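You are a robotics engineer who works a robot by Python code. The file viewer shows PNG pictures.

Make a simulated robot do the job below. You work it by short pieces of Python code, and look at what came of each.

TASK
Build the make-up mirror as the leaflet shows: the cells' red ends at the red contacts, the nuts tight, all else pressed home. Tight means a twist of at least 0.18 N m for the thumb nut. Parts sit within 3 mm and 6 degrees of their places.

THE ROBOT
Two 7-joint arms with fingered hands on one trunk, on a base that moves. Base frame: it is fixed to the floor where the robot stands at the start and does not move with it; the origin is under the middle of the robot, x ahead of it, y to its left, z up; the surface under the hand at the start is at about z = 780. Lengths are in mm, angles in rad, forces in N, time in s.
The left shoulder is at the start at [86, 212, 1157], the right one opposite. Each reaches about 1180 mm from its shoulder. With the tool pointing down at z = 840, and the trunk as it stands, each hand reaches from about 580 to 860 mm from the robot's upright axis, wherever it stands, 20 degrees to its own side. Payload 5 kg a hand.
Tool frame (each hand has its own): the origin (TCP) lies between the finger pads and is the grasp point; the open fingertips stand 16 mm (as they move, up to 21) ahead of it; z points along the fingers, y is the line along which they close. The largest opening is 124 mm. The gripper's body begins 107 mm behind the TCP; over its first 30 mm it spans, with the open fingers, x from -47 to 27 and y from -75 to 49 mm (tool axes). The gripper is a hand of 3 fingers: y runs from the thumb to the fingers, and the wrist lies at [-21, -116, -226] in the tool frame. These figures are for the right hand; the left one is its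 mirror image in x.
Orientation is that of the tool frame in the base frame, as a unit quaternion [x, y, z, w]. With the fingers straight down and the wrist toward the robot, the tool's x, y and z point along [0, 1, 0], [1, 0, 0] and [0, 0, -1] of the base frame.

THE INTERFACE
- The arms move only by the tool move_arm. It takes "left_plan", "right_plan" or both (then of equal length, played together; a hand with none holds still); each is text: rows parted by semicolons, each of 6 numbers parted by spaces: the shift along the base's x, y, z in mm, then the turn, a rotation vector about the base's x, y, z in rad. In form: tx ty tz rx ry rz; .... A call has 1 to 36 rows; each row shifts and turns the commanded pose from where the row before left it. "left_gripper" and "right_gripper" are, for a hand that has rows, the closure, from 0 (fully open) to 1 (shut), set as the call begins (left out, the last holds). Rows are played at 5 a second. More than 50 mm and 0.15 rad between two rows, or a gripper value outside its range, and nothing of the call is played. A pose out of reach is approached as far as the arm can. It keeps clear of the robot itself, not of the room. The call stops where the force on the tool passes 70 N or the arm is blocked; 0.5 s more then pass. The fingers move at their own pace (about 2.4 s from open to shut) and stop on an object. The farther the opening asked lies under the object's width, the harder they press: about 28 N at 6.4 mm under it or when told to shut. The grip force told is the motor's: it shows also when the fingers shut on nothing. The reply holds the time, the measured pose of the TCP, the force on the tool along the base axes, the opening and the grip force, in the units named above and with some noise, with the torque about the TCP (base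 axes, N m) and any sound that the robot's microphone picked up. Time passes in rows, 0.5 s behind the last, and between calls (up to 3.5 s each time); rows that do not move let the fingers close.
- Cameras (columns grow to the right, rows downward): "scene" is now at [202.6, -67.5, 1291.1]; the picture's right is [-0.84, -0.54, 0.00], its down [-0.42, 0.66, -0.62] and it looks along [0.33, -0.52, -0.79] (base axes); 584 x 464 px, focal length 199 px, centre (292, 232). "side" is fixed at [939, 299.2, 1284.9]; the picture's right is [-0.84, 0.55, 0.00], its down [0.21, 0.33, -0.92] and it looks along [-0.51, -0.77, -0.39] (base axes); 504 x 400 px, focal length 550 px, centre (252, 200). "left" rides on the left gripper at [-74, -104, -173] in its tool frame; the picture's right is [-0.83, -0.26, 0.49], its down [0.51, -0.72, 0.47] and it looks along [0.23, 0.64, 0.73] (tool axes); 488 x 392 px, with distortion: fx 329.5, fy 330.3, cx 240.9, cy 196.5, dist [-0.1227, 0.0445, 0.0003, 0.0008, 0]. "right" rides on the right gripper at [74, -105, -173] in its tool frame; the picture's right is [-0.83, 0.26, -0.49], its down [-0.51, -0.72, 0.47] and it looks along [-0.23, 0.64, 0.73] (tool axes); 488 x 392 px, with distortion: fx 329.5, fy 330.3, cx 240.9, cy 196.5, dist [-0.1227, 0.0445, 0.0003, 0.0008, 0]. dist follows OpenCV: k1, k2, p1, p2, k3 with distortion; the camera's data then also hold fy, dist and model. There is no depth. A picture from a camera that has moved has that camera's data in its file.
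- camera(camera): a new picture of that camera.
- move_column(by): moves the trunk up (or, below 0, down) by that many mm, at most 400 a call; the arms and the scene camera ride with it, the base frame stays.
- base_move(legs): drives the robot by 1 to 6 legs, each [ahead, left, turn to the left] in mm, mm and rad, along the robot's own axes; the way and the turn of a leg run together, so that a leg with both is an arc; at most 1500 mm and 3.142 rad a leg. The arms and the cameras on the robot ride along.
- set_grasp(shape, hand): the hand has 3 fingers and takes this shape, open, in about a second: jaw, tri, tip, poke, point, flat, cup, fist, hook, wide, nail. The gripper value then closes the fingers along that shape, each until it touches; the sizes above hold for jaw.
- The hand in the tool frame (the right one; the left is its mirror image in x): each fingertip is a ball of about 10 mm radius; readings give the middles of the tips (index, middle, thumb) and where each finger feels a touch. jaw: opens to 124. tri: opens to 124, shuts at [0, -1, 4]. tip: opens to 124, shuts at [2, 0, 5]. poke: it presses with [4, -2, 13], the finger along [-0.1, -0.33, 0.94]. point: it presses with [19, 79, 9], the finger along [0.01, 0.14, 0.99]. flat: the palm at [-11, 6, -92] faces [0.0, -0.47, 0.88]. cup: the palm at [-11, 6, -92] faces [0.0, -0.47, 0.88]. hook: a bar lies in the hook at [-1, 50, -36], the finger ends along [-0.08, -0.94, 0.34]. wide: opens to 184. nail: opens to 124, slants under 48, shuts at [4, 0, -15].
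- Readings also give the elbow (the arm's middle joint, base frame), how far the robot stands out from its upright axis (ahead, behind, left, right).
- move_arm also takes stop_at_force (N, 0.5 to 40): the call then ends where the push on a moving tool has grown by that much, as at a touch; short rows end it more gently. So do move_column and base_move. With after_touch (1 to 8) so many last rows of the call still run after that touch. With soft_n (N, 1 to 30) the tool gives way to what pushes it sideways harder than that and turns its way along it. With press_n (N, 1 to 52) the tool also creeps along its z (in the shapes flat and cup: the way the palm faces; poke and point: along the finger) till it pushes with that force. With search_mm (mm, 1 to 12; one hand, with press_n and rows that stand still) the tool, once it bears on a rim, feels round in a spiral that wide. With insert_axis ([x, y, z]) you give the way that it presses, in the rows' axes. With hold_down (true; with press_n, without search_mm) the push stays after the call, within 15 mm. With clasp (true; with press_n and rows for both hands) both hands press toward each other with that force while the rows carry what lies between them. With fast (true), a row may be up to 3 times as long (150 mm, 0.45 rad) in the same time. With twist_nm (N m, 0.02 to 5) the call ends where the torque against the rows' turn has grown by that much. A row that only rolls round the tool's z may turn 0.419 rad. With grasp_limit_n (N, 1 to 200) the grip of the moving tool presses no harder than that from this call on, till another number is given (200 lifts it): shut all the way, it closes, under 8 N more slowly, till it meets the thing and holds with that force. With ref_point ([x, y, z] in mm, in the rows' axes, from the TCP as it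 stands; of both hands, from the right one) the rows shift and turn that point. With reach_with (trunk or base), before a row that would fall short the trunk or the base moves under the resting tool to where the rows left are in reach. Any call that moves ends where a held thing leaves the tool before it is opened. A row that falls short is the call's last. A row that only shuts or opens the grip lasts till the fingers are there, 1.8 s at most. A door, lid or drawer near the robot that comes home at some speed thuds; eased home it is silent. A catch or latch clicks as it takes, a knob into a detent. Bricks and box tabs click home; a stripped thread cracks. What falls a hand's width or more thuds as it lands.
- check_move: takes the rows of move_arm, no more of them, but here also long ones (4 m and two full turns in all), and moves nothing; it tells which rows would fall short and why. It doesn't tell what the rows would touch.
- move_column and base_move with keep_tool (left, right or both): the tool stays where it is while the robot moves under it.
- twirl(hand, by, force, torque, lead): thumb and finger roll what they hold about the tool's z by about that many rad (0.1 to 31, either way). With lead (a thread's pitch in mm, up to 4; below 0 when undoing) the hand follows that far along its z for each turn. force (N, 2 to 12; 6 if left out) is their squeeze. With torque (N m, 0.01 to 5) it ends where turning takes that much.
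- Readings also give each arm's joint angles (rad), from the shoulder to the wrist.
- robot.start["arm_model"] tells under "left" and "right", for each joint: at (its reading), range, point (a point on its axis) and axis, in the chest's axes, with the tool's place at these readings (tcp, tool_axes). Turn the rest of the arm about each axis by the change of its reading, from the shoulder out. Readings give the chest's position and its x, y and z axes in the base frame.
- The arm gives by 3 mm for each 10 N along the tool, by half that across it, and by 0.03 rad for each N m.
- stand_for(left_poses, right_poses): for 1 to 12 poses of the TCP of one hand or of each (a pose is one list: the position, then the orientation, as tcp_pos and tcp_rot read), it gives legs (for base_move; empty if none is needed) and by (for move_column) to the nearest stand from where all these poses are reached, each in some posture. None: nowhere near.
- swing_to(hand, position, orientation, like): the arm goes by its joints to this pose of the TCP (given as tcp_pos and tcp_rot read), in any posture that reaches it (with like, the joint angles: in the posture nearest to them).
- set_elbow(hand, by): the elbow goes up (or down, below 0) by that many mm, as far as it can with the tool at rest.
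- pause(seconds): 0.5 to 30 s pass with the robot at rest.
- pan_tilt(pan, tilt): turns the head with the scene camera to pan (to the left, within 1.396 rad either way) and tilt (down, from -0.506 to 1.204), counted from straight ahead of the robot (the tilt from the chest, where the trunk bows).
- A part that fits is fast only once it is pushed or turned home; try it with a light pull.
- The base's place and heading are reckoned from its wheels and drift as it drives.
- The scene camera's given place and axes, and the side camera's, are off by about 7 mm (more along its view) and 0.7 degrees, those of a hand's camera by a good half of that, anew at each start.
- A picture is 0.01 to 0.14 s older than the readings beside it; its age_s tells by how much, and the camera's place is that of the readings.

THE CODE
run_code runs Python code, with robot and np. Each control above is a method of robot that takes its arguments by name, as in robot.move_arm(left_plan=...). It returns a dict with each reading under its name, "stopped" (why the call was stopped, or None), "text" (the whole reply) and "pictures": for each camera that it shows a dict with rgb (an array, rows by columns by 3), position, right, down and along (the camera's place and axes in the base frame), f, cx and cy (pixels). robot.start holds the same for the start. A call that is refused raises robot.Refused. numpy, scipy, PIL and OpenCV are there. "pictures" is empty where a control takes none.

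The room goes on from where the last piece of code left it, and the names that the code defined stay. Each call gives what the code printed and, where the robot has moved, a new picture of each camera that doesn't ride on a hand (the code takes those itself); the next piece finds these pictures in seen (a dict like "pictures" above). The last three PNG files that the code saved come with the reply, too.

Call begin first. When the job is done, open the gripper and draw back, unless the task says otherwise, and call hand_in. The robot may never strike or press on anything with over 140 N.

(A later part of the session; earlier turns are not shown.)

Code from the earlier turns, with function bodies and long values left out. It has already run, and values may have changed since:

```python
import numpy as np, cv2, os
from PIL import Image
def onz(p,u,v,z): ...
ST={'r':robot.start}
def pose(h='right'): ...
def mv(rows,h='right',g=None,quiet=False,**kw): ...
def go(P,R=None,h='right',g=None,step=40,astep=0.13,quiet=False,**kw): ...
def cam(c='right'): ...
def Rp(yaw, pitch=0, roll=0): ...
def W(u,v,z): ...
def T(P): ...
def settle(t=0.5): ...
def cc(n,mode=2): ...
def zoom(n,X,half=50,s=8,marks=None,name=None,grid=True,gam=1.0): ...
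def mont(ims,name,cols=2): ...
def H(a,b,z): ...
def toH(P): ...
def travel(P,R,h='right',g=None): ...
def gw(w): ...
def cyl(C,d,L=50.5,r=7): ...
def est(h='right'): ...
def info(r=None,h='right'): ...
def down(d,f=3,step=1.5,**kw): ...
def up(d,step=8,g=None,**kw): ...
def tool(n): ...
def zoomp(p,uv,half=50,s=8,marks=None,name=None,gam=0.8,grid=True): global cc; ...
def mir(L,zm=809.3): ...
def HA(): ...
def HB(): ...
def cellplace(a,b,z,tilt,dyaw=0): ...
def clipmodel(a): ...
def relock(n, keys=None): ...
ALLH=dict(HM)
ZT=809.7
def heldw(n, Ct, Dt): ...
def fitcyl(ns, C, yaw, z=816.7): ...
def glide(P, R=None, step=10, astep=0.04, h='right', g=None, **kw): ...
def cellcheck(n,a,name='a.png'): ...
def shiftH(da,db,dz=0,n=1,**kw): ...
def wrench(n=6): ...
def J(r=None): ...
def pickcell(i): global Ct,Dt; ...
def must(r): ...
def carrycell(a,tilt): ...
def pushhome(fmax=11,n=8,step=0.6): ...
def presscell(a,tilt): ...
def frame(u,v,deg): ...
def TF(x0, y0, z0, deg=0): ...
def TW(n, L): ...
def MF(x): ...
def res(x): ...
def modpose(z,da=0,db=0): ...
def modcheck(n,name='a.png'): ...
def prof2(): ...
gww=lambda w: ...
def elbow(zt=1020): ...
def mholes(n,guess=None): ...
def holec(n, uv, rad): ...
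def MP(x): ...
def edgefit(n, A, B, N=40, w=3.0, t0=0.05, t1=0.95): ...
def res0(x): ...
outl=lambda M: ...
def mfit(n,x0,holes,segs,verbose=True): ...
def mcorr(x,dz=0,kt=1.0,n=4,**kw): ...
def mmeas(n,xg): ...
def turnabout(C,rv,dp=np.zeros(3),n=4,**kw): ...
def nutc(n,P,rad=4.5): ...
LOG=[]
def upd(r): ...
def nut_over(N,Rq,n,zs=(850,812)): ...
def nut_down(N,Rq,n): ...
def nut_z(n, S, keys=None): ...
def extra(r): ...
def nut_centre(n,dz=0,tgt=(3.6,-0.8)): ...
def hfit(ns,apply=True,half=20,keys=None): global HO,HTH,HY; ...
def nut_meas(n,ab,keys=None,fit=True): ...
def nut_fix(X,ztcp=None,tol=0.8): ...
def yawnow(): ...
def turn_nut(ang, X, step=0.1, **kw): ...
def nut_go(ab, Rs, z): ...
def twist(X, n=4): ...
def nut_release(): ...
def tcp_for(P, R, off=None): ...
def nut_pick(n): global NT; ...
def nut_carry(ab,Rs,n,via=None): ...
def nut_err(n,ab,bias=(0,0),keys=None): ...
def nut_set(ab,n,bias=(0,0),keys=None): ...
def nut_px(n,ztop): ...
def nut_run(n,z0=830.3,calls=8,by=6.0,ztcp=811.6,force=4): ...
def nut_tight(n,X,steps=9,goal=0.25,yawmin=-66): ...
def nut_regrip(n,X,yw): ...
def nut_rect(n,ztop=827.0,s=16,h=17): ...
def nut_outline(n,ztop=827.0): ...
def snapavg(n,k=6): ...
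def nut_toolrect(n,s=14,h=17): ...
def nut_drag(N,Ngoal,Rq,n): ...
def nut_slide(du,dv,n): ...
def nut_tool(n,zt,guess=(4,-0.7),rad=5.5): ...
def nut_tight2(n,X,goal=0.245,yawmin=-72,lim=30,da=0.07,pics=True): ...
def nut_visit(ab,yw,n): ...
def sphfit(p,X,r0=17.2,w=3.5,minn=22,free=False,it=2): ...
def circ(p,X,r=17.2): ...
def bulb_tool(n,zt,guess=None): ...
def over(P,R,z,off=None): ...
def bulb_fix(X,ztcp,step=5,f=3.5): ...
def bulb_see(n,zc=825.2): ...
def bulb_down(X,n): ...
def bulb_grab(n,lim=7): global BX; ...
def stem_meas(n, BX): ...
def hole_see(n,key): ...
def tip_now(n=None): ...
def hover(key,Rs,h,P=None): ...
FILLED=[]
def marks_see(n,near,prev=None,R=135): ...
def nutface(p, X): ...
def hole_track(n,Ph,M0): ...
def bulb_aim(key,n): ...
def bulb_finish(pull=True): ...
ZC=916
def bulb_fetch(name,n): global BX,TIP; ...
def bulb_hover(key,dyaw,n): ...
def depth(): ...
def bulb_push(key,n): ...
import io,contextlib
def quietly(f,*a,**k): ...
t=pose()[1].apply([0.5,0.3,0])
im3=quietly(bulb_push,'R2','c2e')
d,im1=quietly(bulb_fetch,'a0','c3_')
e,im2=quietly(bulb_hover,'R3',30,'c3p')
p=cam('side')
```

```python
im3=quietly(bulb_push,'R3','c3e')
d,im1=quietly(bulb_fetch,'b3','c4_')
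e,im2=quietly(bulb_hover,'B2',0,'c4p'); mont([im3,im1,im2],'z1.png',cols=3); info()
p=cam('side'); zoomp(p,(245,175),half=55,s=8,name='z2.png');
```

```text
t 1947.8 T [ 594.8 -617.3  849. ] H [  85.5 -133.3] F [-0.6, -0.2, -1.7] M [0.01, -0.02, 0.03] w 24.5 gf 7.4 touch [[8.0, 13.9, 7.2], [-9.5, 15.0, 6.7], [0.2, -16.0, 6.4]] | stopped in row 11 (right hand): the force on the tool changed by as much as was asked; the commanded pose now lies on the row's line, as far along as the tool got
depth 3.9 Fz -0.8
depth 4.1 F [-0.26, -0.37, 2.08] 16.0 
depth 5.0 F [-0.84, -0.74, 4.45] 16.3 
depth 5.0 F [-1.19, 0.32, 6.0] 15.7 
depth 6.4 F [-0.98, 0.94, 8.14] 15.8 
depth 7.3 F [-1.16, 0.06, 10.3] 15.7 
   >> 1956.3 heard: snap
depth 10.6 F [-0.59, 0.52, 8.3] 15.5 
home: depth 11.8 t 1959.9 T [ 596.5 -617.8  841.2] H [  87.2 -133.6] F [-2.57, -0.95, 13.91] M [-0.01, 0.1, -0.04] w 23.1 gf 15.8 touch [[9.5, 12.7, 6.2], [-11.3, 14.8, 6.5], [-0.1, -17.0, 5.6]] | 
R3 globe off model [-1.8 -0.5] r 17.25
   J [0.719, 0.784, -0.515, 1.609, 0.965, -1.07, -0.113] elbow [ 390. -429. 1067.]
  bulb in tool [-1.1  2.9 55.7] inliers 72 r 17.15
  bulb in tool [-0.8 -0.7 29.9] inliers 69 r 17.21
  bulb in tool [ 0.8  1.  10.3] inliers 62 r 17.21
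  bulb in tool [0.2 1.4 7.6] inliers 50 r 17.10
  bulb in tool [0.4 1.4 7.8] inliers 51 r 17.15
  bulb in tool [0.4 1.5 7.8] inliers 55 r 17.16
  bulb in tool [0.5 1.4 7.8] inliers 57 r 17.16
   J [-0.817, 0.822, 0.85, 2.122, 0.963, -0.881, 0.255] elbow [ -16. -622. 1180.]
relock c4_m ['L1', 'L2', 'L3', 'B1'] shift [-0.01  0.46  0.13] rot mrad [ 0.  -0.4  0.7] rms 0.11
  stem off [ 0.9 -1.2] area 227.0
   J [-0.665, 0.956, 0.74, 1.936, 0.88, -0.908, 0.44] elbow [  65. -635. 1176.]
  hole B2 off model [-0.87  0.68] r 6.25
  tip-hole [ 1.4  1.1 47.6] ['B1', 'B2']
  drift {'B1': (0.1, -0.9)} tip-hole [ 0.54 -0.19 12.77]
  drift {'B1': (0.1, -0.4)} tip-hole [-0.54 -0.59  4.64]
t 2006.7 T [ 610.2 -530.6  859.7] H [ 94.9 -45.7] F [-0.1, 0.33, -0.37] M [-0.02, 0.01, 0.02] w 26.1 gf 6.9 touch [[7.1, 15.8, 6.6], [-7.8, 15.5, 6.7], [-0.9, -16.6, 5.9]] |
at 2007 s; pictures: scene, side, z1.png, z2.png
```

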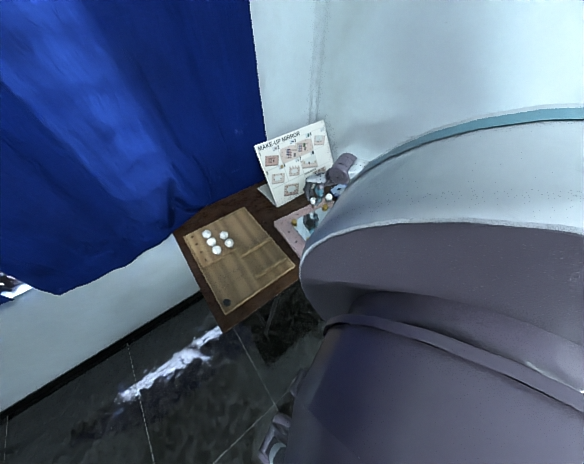

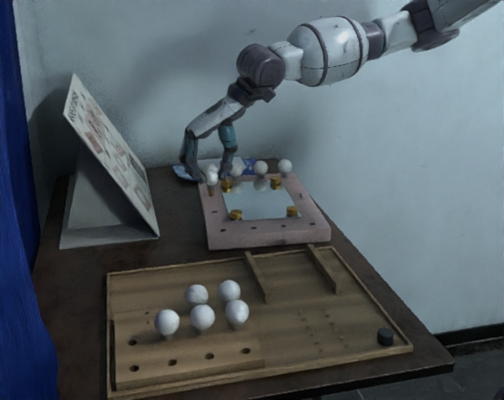

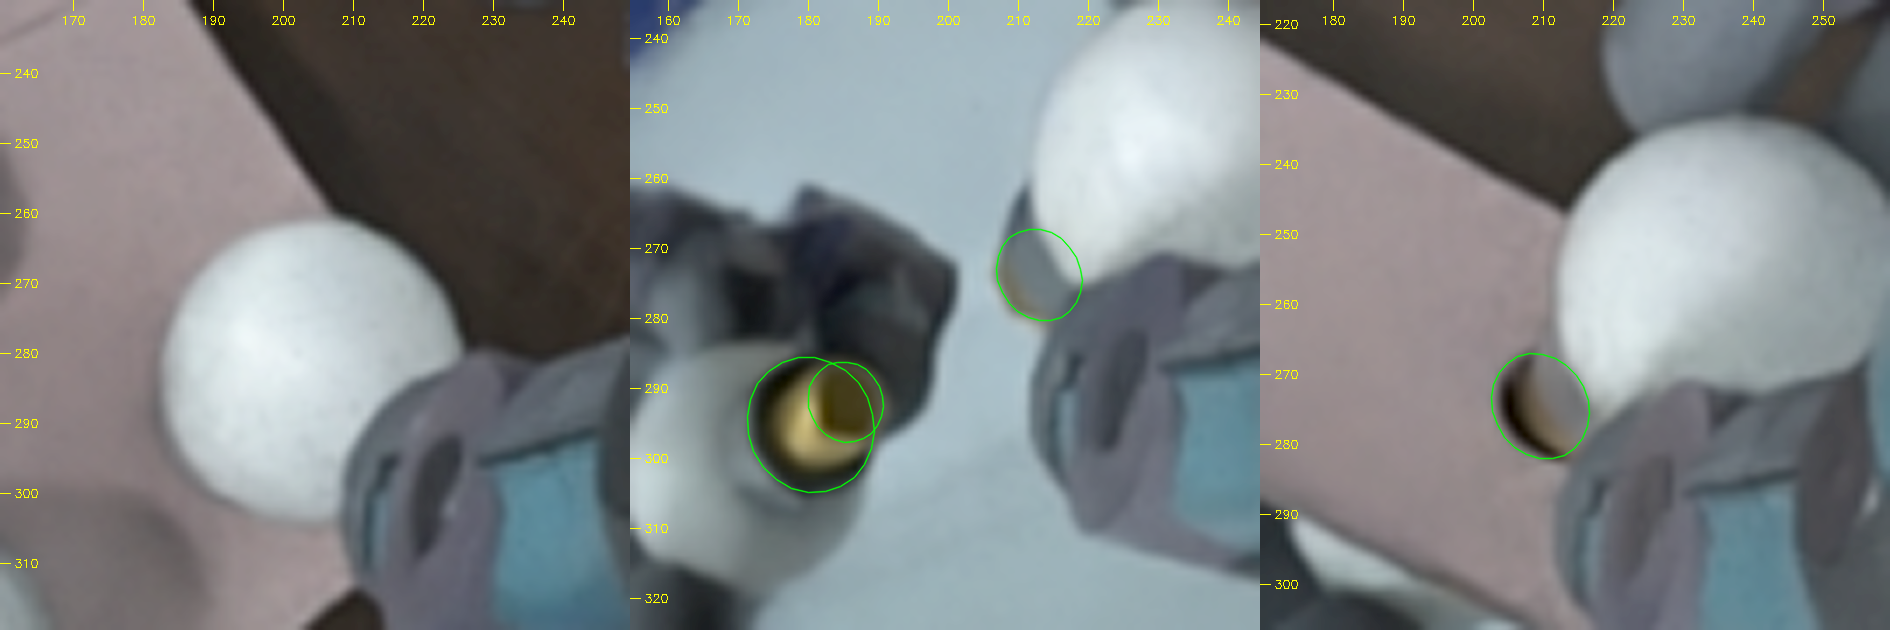

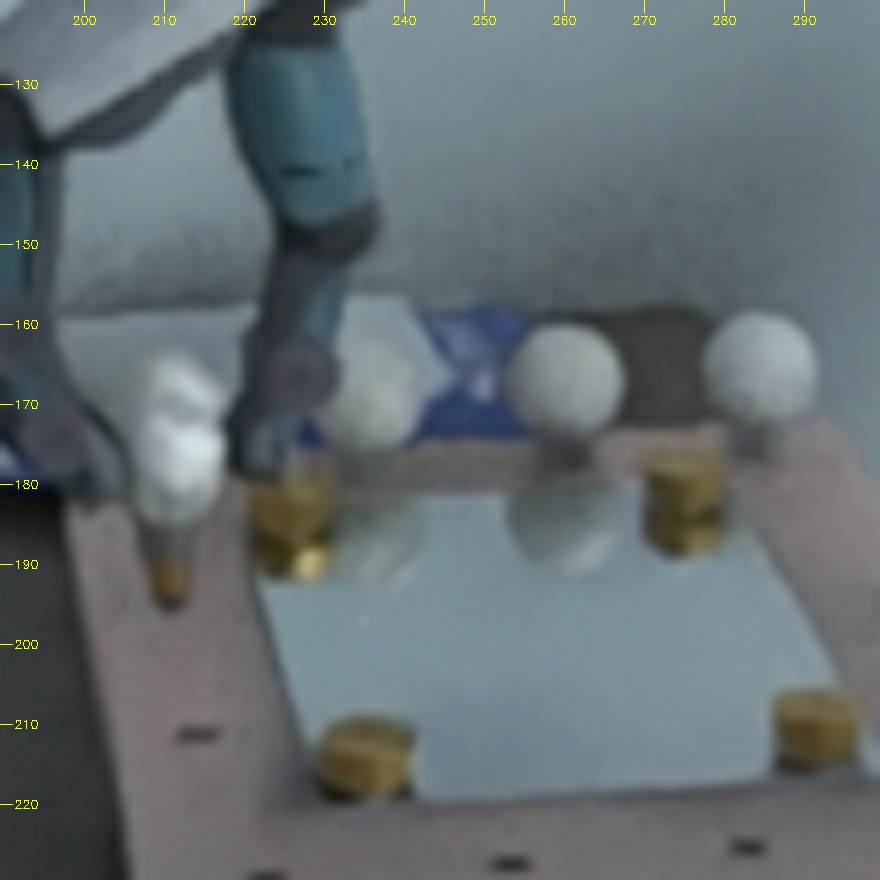

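```python
im3=quietly(bulb_push,'B2','c4e')
must(go(np.r_[est()[0][:2],ZC],quiet=True)); travel(W(620,-290,ZC+6),Rp(0),g=gw(43)); elbow(1050)
d,im1=quietly(bulb_fetch,'b2','c5_')
e,im2=quietly(bulb_hover,'B1',0,'c5p'); mont([im3,im1,im2],'z1.png',cols=3); info()
p=cam('side'); zoomp(p,(245,185),half=55,s=8,name='z2.png');
```

```text
depth 3.9 Fz 3.2
depth 5.3 F [1.5, -0.99, 3.61] 15.6 
depth 6.3 F [1.05, -0.62, 5.49] 16.1 
depth 7.3 F [-0.41, -0.35, 7.38] 16.3 
depth 8.4 F [-0.38, 0.06, 9.84] 15.9 
   >> 2016.1 heard: snap
depth 11.0 F [0.36, 0.08, 8.41] 16.2 
home: depth 11.5 t 2019.7 T [ 611.6 -530.   844. ] H [ 96.2 -45. ] F [-0.87, 1.14, 12.47] M [0.0, -0.03, 0.03] w 25.0 gf 16.1 touch [[9.5, 15.1, 5.4], [-8.2, 16.3, 6.3], [-0.5, -16.2, 5.1]] | 
B2 globe off model [-0.4 -0.5] r 17.27
   J [-0.183, 0.859, 0.351, 2.152, 0.784, -1.171, 0.255] elbow [ 140. -567. 1065.]
   J [0.55, 0.707, -0.321, 1.747, 0.866, -1.178, -0.12] elbow [ 342. -422. 1020.]
  bulb in tool [-0.7  2.8 54. ] inliers 74 r 17.15
  bulb in tool [ 0.5  0.3 33.2] inliers 64 r 17.10
  bulb in tool [ 0.6  1.8 11.6] inliers 61 r 17.12
  bulb in tool [-0.6  1.2  5.9] inliers 60 r 17.25
  bulb in tool [-0.5  0.8  6.1] inliers 43 r 17.17
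  bulb in tool [-0.4  1.3  6.1] inliers 48 r 17.16
  bulb in tool [-0.7  1.3  6.1] inliers 43 r 17.41
   J [-0.586, 0.677, 0.843, 2.126, 0.934, -1.094, 0.082] elbow [ -24. -576. 1095.]
relock c5_m ['L1', 'L2', 'L3', 'B1'] shift [1.03 1.11 0.8 ] rot mrad [ 0.3 -0.6  0.2] rms 0.07
  stem off [ 0.1 -0.6] area 211.0
   J [-0.319, 0.759, 0.581, 2.061, 0.658, -1.189, 0.415] elbow [  77. -565. 1058.]
  hole B1 off model [ 0.42 -0.51] r 6.43
  tip-hole [-0.4 -0.4 47.6] ['L2', 'L3', 'B1', 'N0']
  drift {'L2': (-1.0, -0.3), 'L3': (-1.1, -0.1), 'N0': (-1.0, -0.3)} tip-hole [ 0.07 -0.34 11.25]
  drift {'L2': (-0.8, -0.2), 'L3': (-0.7, -0.0), 'N0': (-0.7, -0.2)} tip-hole [-0.81  1.03  5.88]
  drift {'L2': (-0.1, -1.4), 'L3': (-0.3, -1.3), 'N0': (-0.2, -1.2)} tip-hole [0.81 0.16 3.88]
t 2069.4 T [ 618.6 -440.3  857.5] H [97. 45.] F [0.23, 0.29, -0.1] M [0.0, -0.01, 0.04] w 26.4 gf 7.1 touch [[7.9, 15.6, 6.2], [-10.5, 15.9, 6.5], [-0.4, -16.0, 5.6]] |
at 2069 s; pictures: scene, side, z1.png, z2.png
```

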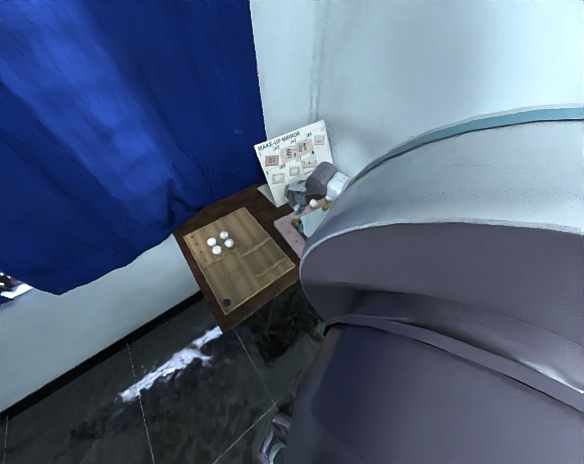

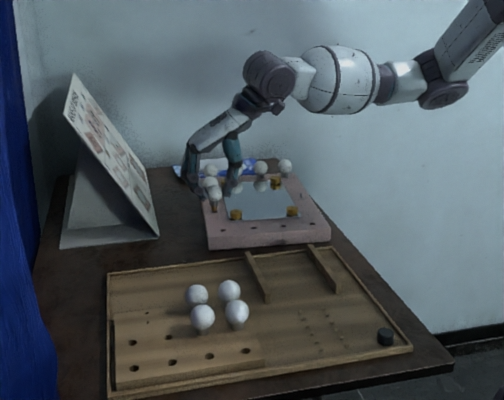

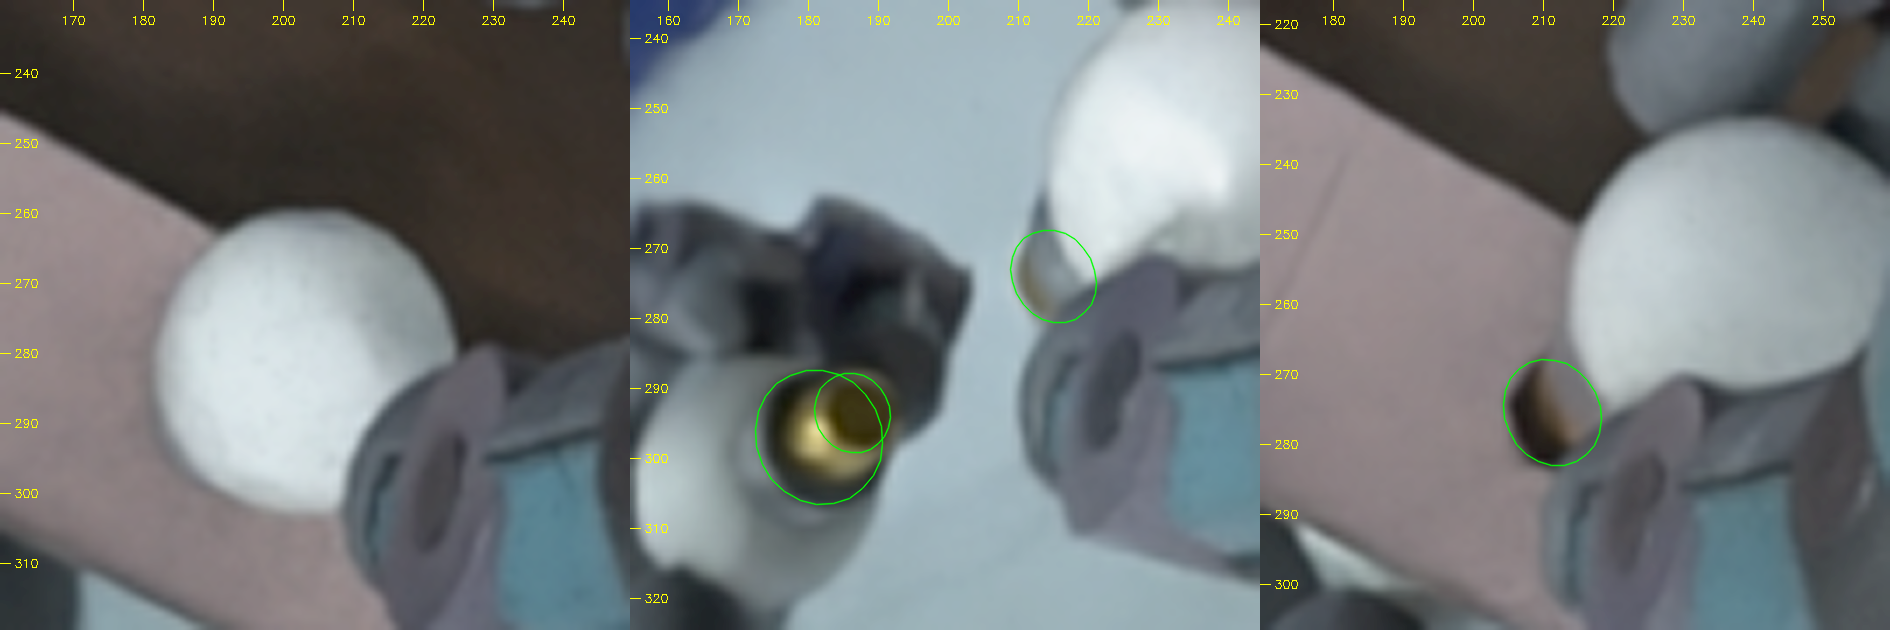

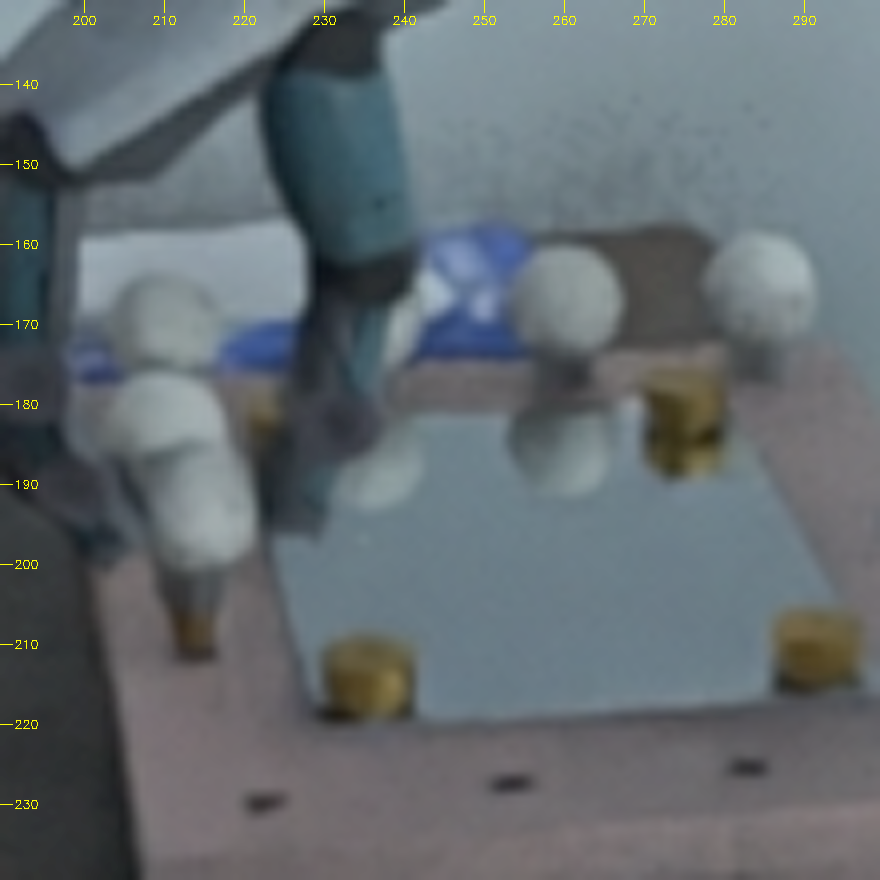

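```python
t=pose()[1].apply([0.8,-0.8,0]); mv([[t[0],t[1],-0.5,0,0,0],[0]*6],quiet=True)
im3=quietly(bulb_push,'B1','c5e')
d,im1=quietly(bulb_fetch,'b1','c6_')
e,im2=quietly(bulb_hover,'L0',0,'c6p'); mont([im3,im1,im2],'z1.png',cols=3); info()
p=cam('side'); zoomp(p,(265,195),half=65,s=7,name='z2.png');
```

```text
t 2073.1 T [ 618.  -438.8  849.6] H [96.4 46.4] F [-0.4, 0.9, 1.2] M [0.03, 0.02, 0.03] w 27.0 gf 7.2 touch [[8.0, 14.2, 5.9], [-10.0, 16.2, 6.1], [-0.8, -15.7, 5.8]] | stopped in row 11 (right hand): the force on the tool changed by as much as was asked; the commanded pose now lies on the row's line, as far along as the tool got
depth 3.7 Fz 0.4
depth 4.5 F [1.31, -1.36, 2.76] 15.8 
depth 5.3 F [0.45, -0.34, 4.87] 15.7 
depth 6.6 F [-0.56, -0.1, 6.66] 16.3 
depth 8.1 F [-1.07, 0.66, 8.33] 16.2 
depth 8.3 F [-0.79, 0.5, 10.32] 16.1 
depth 11.1 F [-0.33, 0.32, 7.7] 15.8 
   >> 2082.1 heard: snap
depth 12.4 F [-0.88, -0.66, 10.47] 16.3 
home: depth 12.7 t 2083.9 T [ 618.1 -439.6  840.4] H [96.5 45.6] F [-0.89, -0.96, 14.36] M [0.03, 0.07, -0.02] w 26.6 gf 16.1 touch [[7.5, 14.5, 5.7], [-9.0, 16.0, 5.4], [0.0, -16.9, 4.8]] | 
B1 globe off model [-0.6 -0.4] r 17.19
   J [0.466, 0.756, -0.321, 1.878, 0.84, -1.173, -0.03] elbow [ 316. -447. 1023.]
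  bulb in tool [ 0.2  2.  54.2] inliers 73 r 17.11
  bulb in tool [-0.3  1.2 31.5] inliers 55 r 17.05
  bulb in tool [ 0.7  0.9 12. ] inliers 65 r 17.10
  bulb in tool [-0.3  1.4  6.1] inliers 59 r 17.19
  bulb in tool [-1.   0.5  6.4] inliers 48 r 17.14
  bulb in tool [-0.9  0.5  6.4] inliers 51 r 17.17
  bulb in tool [-0.8  0.3  6.4] inliers 52 r 17.13
   J [-0.606, 0.681, 0.841, 2.131, 0.939, -1.072, 0.096] elbow [ -22. -578. 1099.]
relock c6_m ['L1', 'L2', 'L3'] shift [ 0.83 -0.31  0.75] rot mrad [-0.  -0.6  0.1] rms 0.11
  stem off [0.2 0.9] area 215.0
   J [-0.572, 0.449, 0.572, 2.487, 0.435, -1.258, 0.473] elbow [ -87. -498. 1036.]
  hole L0 off model [-0.29  1.29] r 6.30
  tip-hole [ 0.8 -0.6 48.3] ['L0']
  drift {} tip-hole [-0.88 -1.65 11.6 ]
  drift {} tip-hole [0.85 0.28 5.76]
t 2130.3 T [ 437.9 -335.3  861. ] H [-90.5 137.3] F [-0.18, 0.28, -0.12] M [0.01, 0.01, 0.01] w 24.3 gf 6.7 touch [[8.7, 15.3, 7.0], [-10.1, 14.3, 7.1], [-0.1, -15.8, 5.6]] |
at 2130 s; pictures: scene, side, z1.png, z2.png
```

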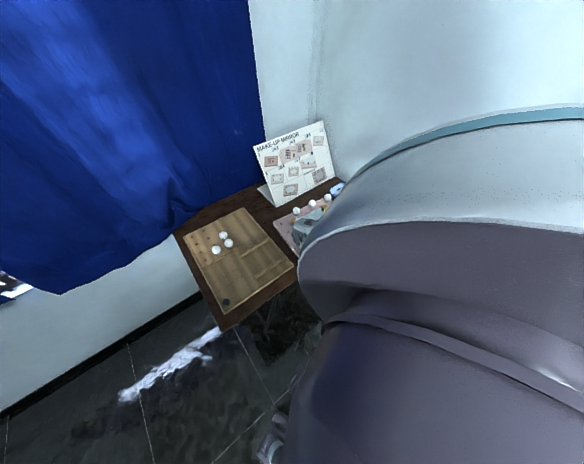

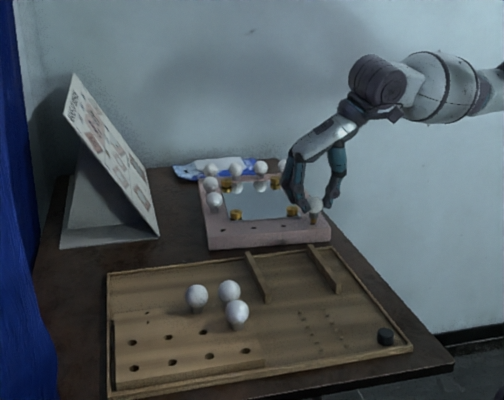

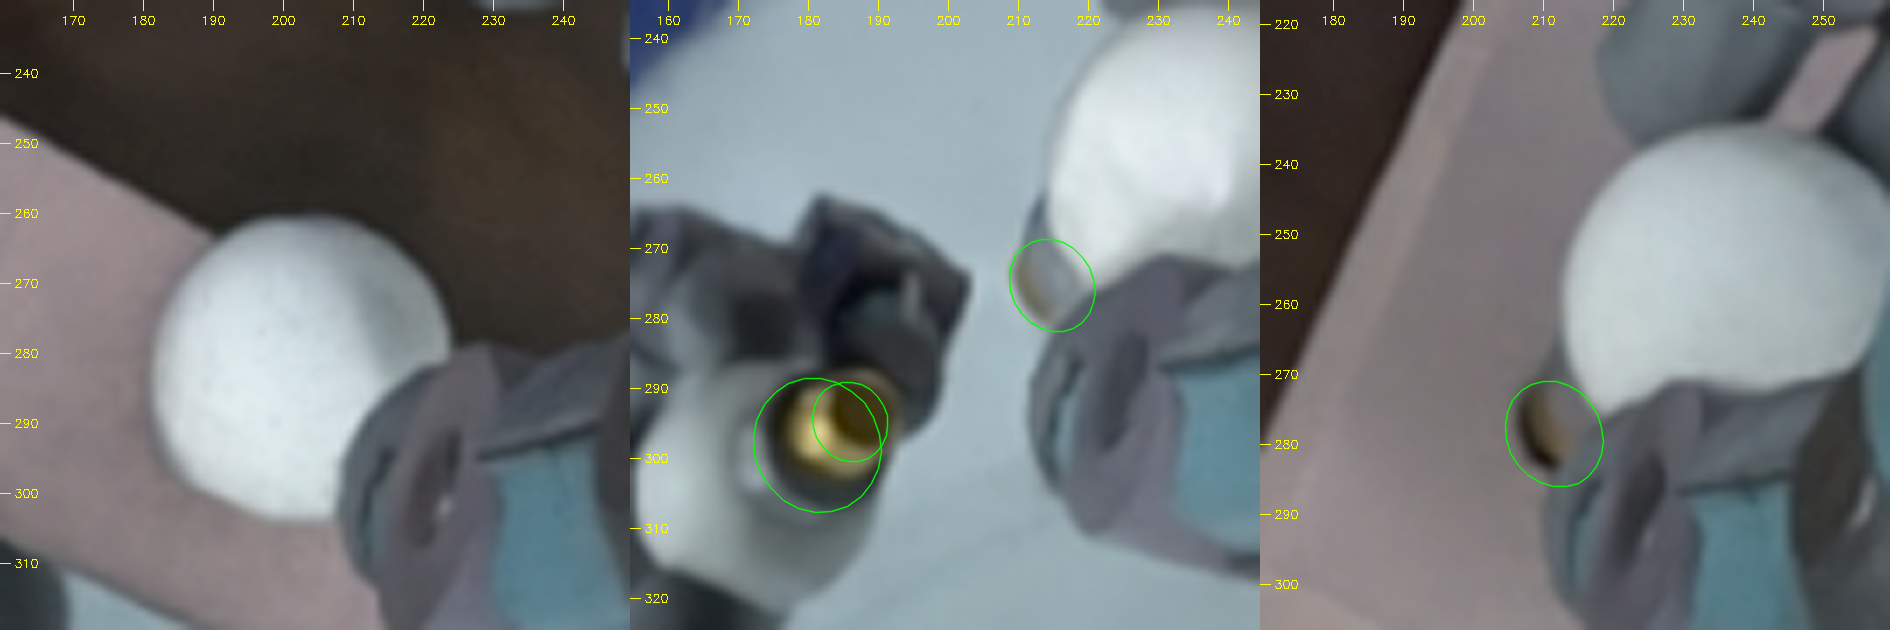

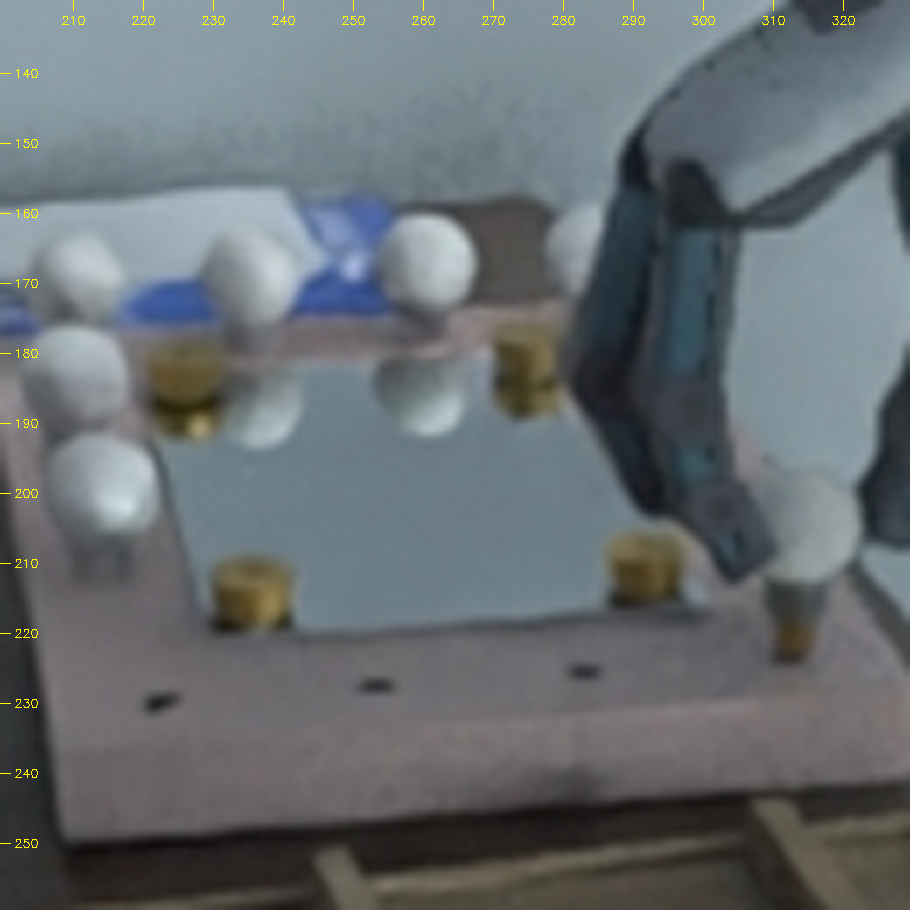

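```python
im3=quietly(bulb_push,'L0','c6e')
d,im1=quietly(bulb_fetch,'b0','c7_')
e,im2=quietly(bulb_hover,'L1',-30,'c7p'); mont([im3,im1,im2],'z1.png',cols=3); info()
p=cam('side'); zoomp(p,(265,195),half=65,s=7,name='z2.png');
```

```text
t 2133.2 T [ 437.9 -336.4  850.2] H [-90.4 136.1] F [-0.1, 0.8, -1.1] M [-0.02, -0.03, 0.02] w 24.8 gf 7.2 touch [[7.8, 13.2, 7.4], [-9.7, 15.2, 6.4], [0.5, -16.0, 5.6]] | stopped in row 12 (right hand): the force on the tool changed by as much as was asked; the commanded pose now lies on the row's line, as far along as the tool got
depth 4.1 Fz -1.5
depth 4.3 F [-0.66, 0.24, -0.44] 15.8 
depth 4.8 F [-2.03, 0.23, 3.97] 16.1 
depth 4.3 F [-1.39, 0.07, 5.93] 16.2 
depth 7.4 F [-1.89, 0.74, 7.98] 15.8 
depth 7.7 F [-1.6, -0.31, 10.47] 16.1 
   >> 2141.1 heard: snap
depth 10.8 F [1.39, -0.17, 8.32] 16.2 
home: depth 11.3 t 2144.7 T [ 438.  -335.   842.3] H [-90.4 137.5] F [-1.14, -1.3, 14.01] M [-0.04, 0.01, -0.02] w 23.8 gf 16.3 touch [[8.7, 14.1, 7.3], [-8.5, 16.3, 5.6], [-0.3, -16.2, 6.6]] | 
L0 globe off model [0.7 0.7] r 17.19
   J [0.347, 0.728, -0.26, 1.986, 0.785, -1.211, -0.01] elbow [ 282. -454. 1006.]
  bulb in tool [-0.6 -0.2 55.6] inliers 72 r 17.15
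  bulb in tool [-1.2  1.  29.7] inliers 66 r 17.20
  bulb in tool [ 0.5  2.4 12.2] inliers 67 r 17.14
  bulb in tool [ 0.5 -0.1  4.1] inliers 56 r 17.16
  bulb in tool [-0.1  0.5  4.1] inliers 53 r 17.21
  bulb in tool [-0.1  0.5  4.1] inliers 54 r 17.18
  bulb in tool [-0.2  0.5  4.1] inliers 55 r 17.23
   J [-0.569, 0.658, 0.826, 2.119, 0.923, -1.11, 0.063] elbow [ -23. -566. 1084.]
relock c7_m ['L1', 'L2', 'L3'] shift [ 0.13  0.64 -0.28] rot mrad [ 0.  -0.   0.6] rms 0.12
  stem off [0.1 0.5] area 203.0
   J [-0.274, 0.412, 0.405, 2.416, 0.061, -1.63, 0.867] elbow [   3. -443.  962.]
  hole L1 off model [0.13 0.66] r 6.15
  tip-hole [-0.9  0.7 48.7] ['L1', 'L2', 'L3', 'N0']
  drift {'L2': (-0.4, -1.1), 'L3': (-0.4, -0.8)} tip-hole [ 0.21 -0.71 13.41]
  drift {'L2': (-0.3, -0.2), 'L3': (-0.0, 0.1)} tip-hole [ 0.3  -0.17  3.6 ]
t 2191.7 T [ 497.9 -340.6  855. ] H [-30.2 136. ] F [-0.08, 0.24, -0.23] M [0.0, 0.0, -0.02] w 26.2 gf 7.6 touch [[8.4, 14.5, 4.9], [-9.4, 16.5, 4.5], [-0.9, -17.2, 5.2]] |
at 2192 s; pictures: scene, side, z1.png, z2.png
```

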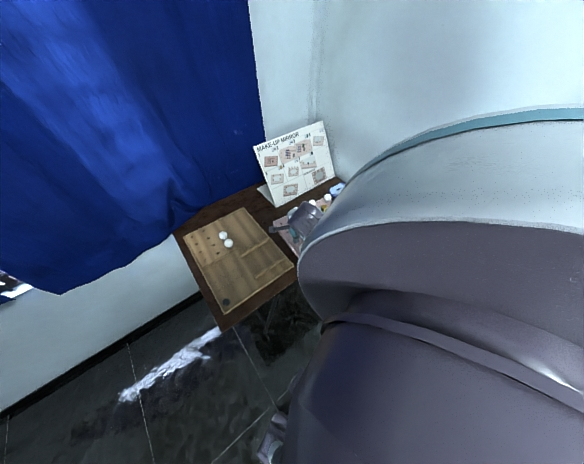

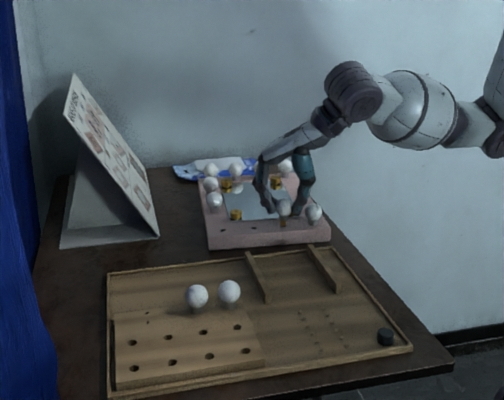

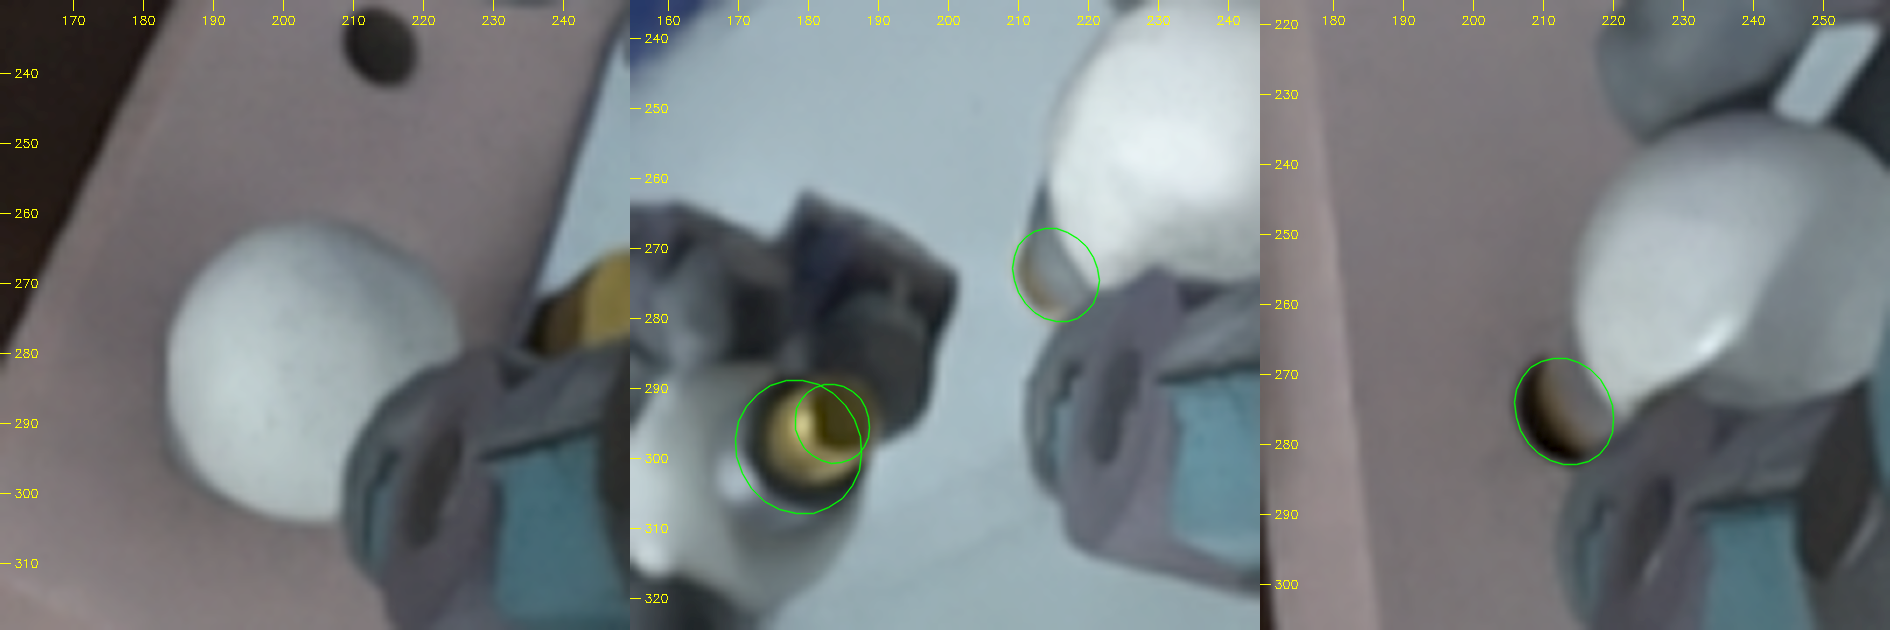

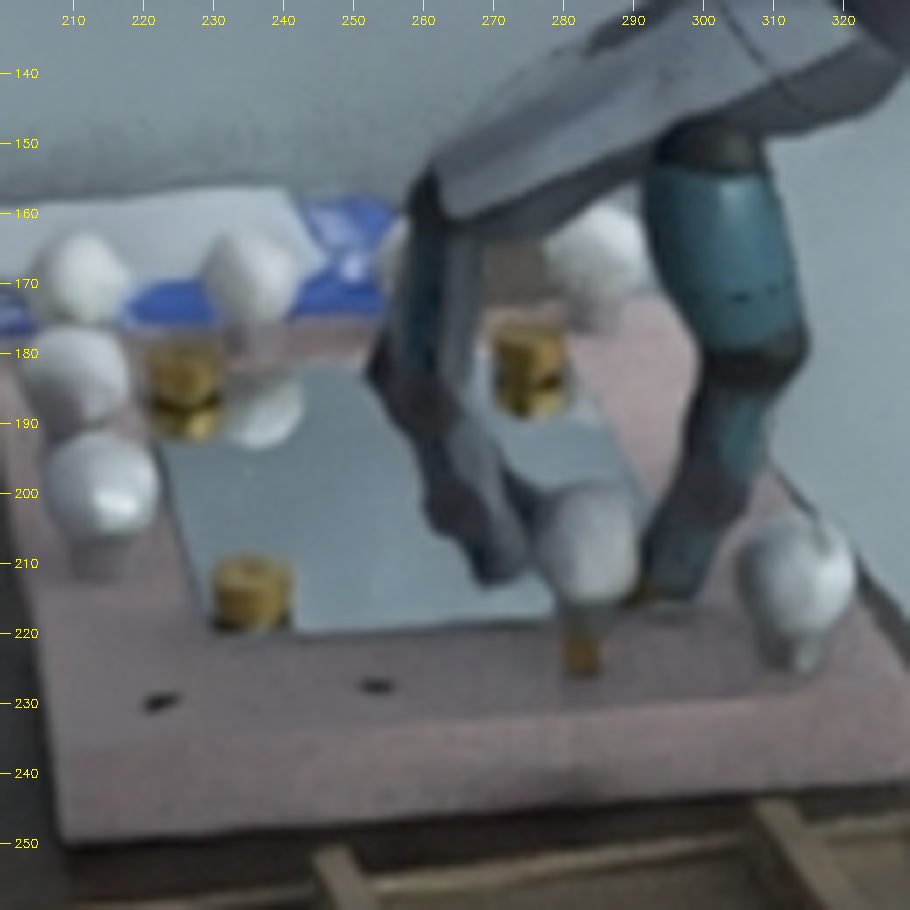

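```python
t=pose()[1].apply([0.6,-0.5,0]); mv([[t[0],t[1],-0.5,0,0,0],[0]*6],quiet=True)
im3=quietly(bulb_push,'L1','c7e')
d,im1=quietly(bulb_fetch,'c1','c8_')
e,im2=quietly(bulb_hover,'L2',30,'c8p'); mont([im3,im1,im2],'z1.png',cols=3); info()
p=cam('side'); zoomp(p,(265,195),half=65,s=7,name='z2.png');
```

```text
depth 3.4 Fz 3.2
depth 6.3 F [-0.88, 0.27, 4.29] 16.2 
depth 6.8 F [-1.28, 1.72, 5.22] 16.0 
depth 6.7 F [-1.06, 0.57, 6.67] 15.3 
depth 7.0 F [-0.52, 0.94, 9.56] 16.1 
depth 9.3 F [-1.21, 0.94, 11.13] 16.0 
   >> 2202.3 heard: snap
depth 12.8 F [0.12, -0.35, 7.76] 16.2 
home: depth 12.7 t 2206.2 T [ 495.9 -339.5  838.7] H [-32.3 137.1] F [-0.88, -0.85, 15.11] M [0.06, 0.07, 0.01] w 26.7 gf 15.9 touch [[9.0, 15.2, 3.4], [-9.7, 16.1, 2.3], [0.0, -16.4, 4.2]] | 
L1 globe off model [-1.4  1.7] r 17.27
   J [0.363, 0.763, -0.162, 1.883, 0.906, -1.185, -0.152] elbow [ 288. -467. 1016.]
  bulb in tool [ 0.4  3.1 53.5] inliers 64 r 17.19
  bulb in tool [ 0.6  0.4 30.1] inliers 55 r 17.13
  bulb in tool [-0.7  1.  13. ] inliers 57 r 17.11
  bulb in tool [-0.4  1.1  5. ] inliers 59 r 17.15
  bulb in tool [-0.5  0.9  5.6] inliers 47 r 17.14
  bulb in tool [-0.6  0.7  5.6] inliers 49 r 17.18
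  bulb in tool [-0.4  0.6  5.6] inliers 46 r 17.11
   J [-0.529, 0.634, 0.852, 2.131, 0.93, -1.145, 0.038] elbow [ -19. -557. 1069.]
relock c8_m ['L2', 'L3'] shift [0.36 1.05 0.71] rot mrad [ 0.4 -0.5  0.2] rms 0.09
  stem off [-0.4 -0.2] area 210.0
   J [-0.41, 0.764, 0.565, 2.185, 0.939, -1.105, -0.026] elbow [  54. -573. 1071.]
  hole L2 off model [-1.04 -0.71] r 6.35
  tip-hole [ 1.3  0.  48. ] ['L1', 'L2']
  drift {'L1': (0.9, 0.2)} tip-hole [-0.43  1.09 10.66]
  drift {'L1': (2.7, 0.8)} tip-hole [-0.3  -0.1   5.84]
t 2253.2 T [ 558.8 -345.6  858.7] H [ 30.9 135.3] F [0.05, 0.36, -0.24] M [-0.01, -0.01, 0.01] w 25.5 gf 6.7 touch [[7.6, 15.5, 6.0], [-10.6, 14.7, 5.0], [0.2, -17.1, 6.6]] |
at 2253 s; pictures: scene, side, z1.png, z2.png
```

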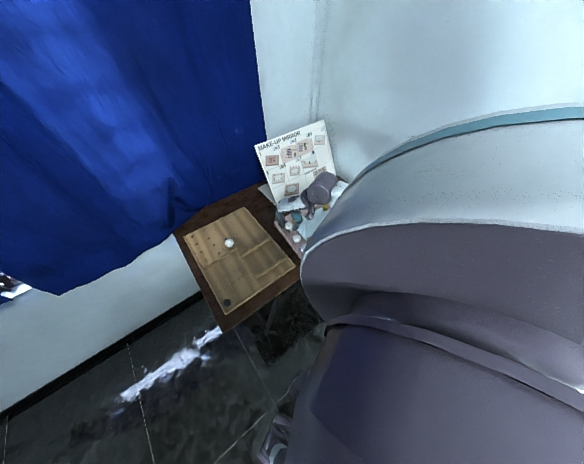

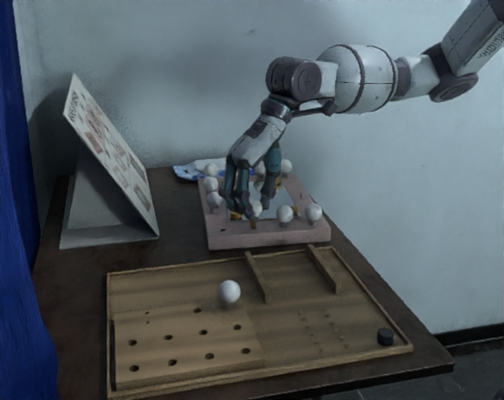

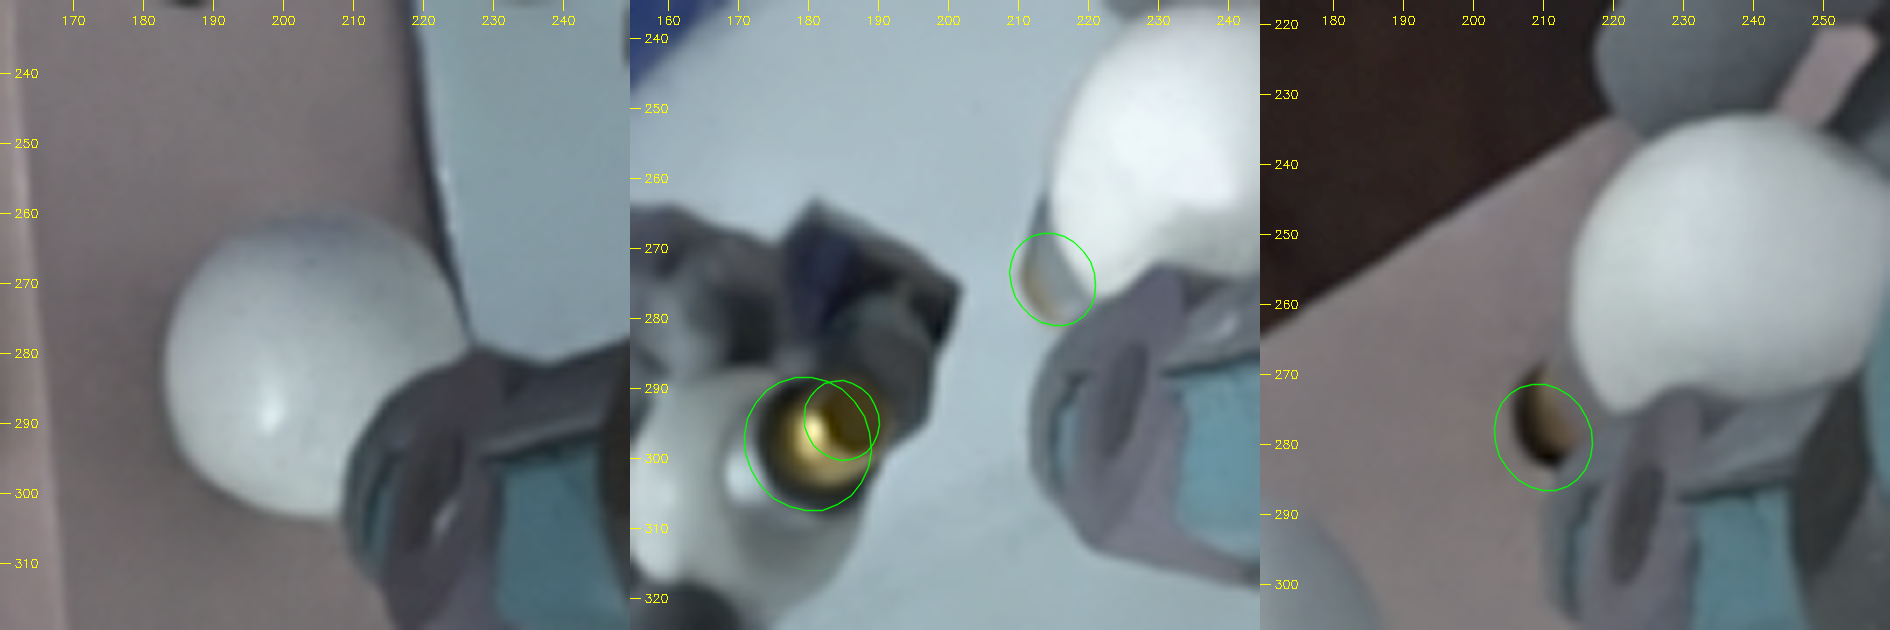

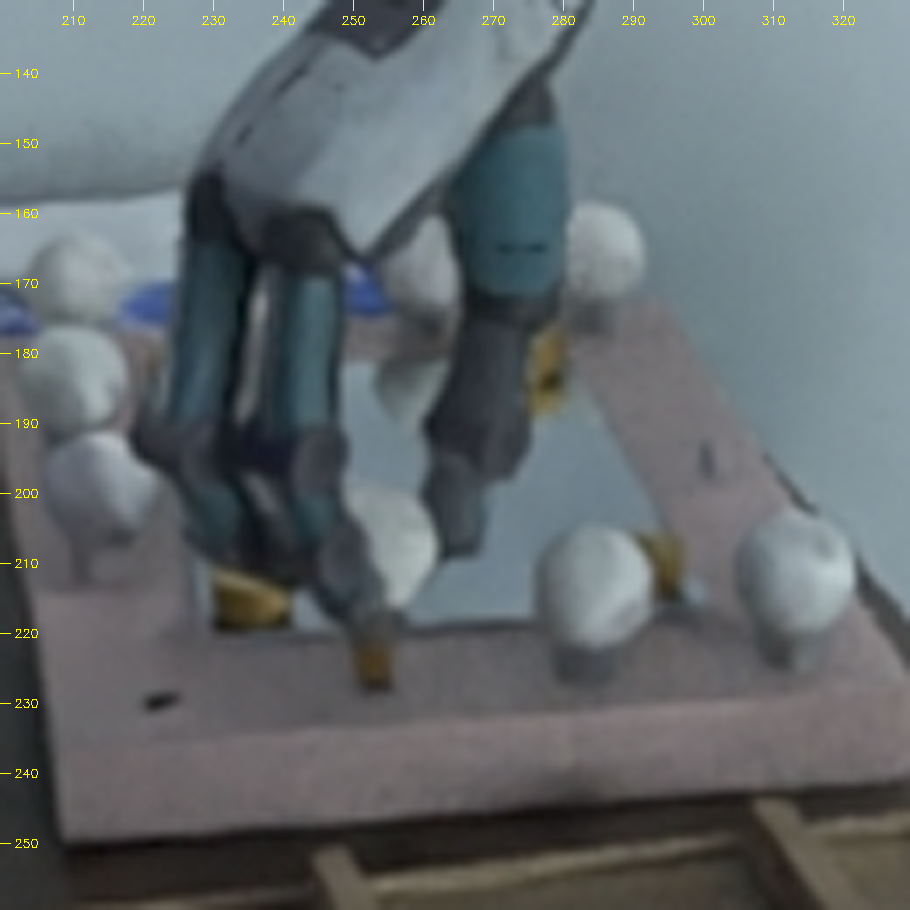

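```python
im3=quietly(bulb_push,'L2','c8e')
d,im1=quietly(bulb_fetch,'c0','c9_')
e,im2=quietly(bulb_hover,'L3',-30,'c9p'); mont([im3,im1,im2],'z1.png',cols=3); info()
p=cam('side'); zoomp(p,(265,195),half=65,s=7,name='z2.png');
```

```text
t 2256.3 T [ 557.  -345.2  850. ] H [ 29.  135.5] F [0.1, 0.7, -0.1] M [0.0, 0.02, 0.03] w 23.8 gf 6.7 touch [[8.2, 15.9, 5.6], [-9.9, 15.8, 6.3], [-1.0, -16.7, 5.2]] | stopped in row 12 (right hand): the force on the tool changed by as much as was asked; the commanded pose now lies on the row's line, as far along as the tool got
depth 3.4 Fz -0.0
depth 5.1 F [-0.63, -0.05, 2.69] 16.0 
depth 5.4 F [-0.57, 0.19, 3.82] 15.9 
depth 6.4 F [0.55, 0.84, 5.95] 15.7 
depth 8.4 F [-0.72, -0.6, 8.1] 16.3 
depth 8.2 F [-1.44, 0.18, 9.72] 15.6 
   >> 2264.2 heard: snap
depth 10.5 F [-1.22, -0.31, 7.91] 16.0 
home: depth 12.7 t 2267.8 T [ 557.4 -345.1  840.9] H [ 29.4 135.7] F [-0.9, -0.45, 12.69] M [-0.05, 0.09, -0.01] w 24.2 gf 16.0 touch [[9.8, 14.5, 5.1], [-10.5, 15.0, 6.0], [-1.3, -17.3, 4.6]] | 
L2 globe off model [-0.3  0. ] r 17.11
   J [0.262, 0.815, -0.155, 2.016, 0.876, -1.164, -0.049] elbow [ 258. -494. 1025.]
  bulb in tool [-1.7  2.3 56.4] inliers 67 r 17.11
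  bulb in tool [-0.8  1.  33.9] inliers 65 r 17.14
  bulb in tool [ 1.3  0.7 10.5] inliers 66 r 17.15
  bulb in tool [0.  0.8 6. ] inliers 53 r 17.10
  bulb in tool [0.  0.6 6. ] inliers 49 r 17.07
  bulb in tool [0.  0.5 6. ] inliers 50 r 17.19
  bulb in tool [-0.   0.5  6. ] inliers 47 r 17.17
   J [-0.553, 0.648, 0.85, 2.133, 0.932, -1.115, 0.061] elbow [ -21. -567. 1080.]
relock c9_m ['L3'] shift [0.08 0.3  0.16] rot mrad [ 0.1 -0.1  0. ] rms 0.03
  stem off [-0.5 -0.7] area 214.0
   J [-0.033, 0.586, 0.319, 2.189, 0.147, -1.639, 0.922] elbow [ 127. -470.  967.]
  hole L3 off model [-0.97 -0.37] r 6.13
  tip-hole [-0.7 -1.5 47.9] ['L3']
  drift {} tip-hole [ 1.11  1.4  13.21]
  drift {} tip-hole [0.61 0.03 3.71]
t 2315.2 T [ 616.2 -350.7  857.1] H [ 88.5 134.2] F [-0.23, -0.29, 0.32] M [0.0, 0.04, 0.03] w 24.7 gf 7.4 touch [[8.7, 15.0, 5.9], [-9.0, 16.2, 6.5], [0.2, -17.3, 6.0]] |
at 2315 s; pictures: scene, side, z1.png, z2.png
```

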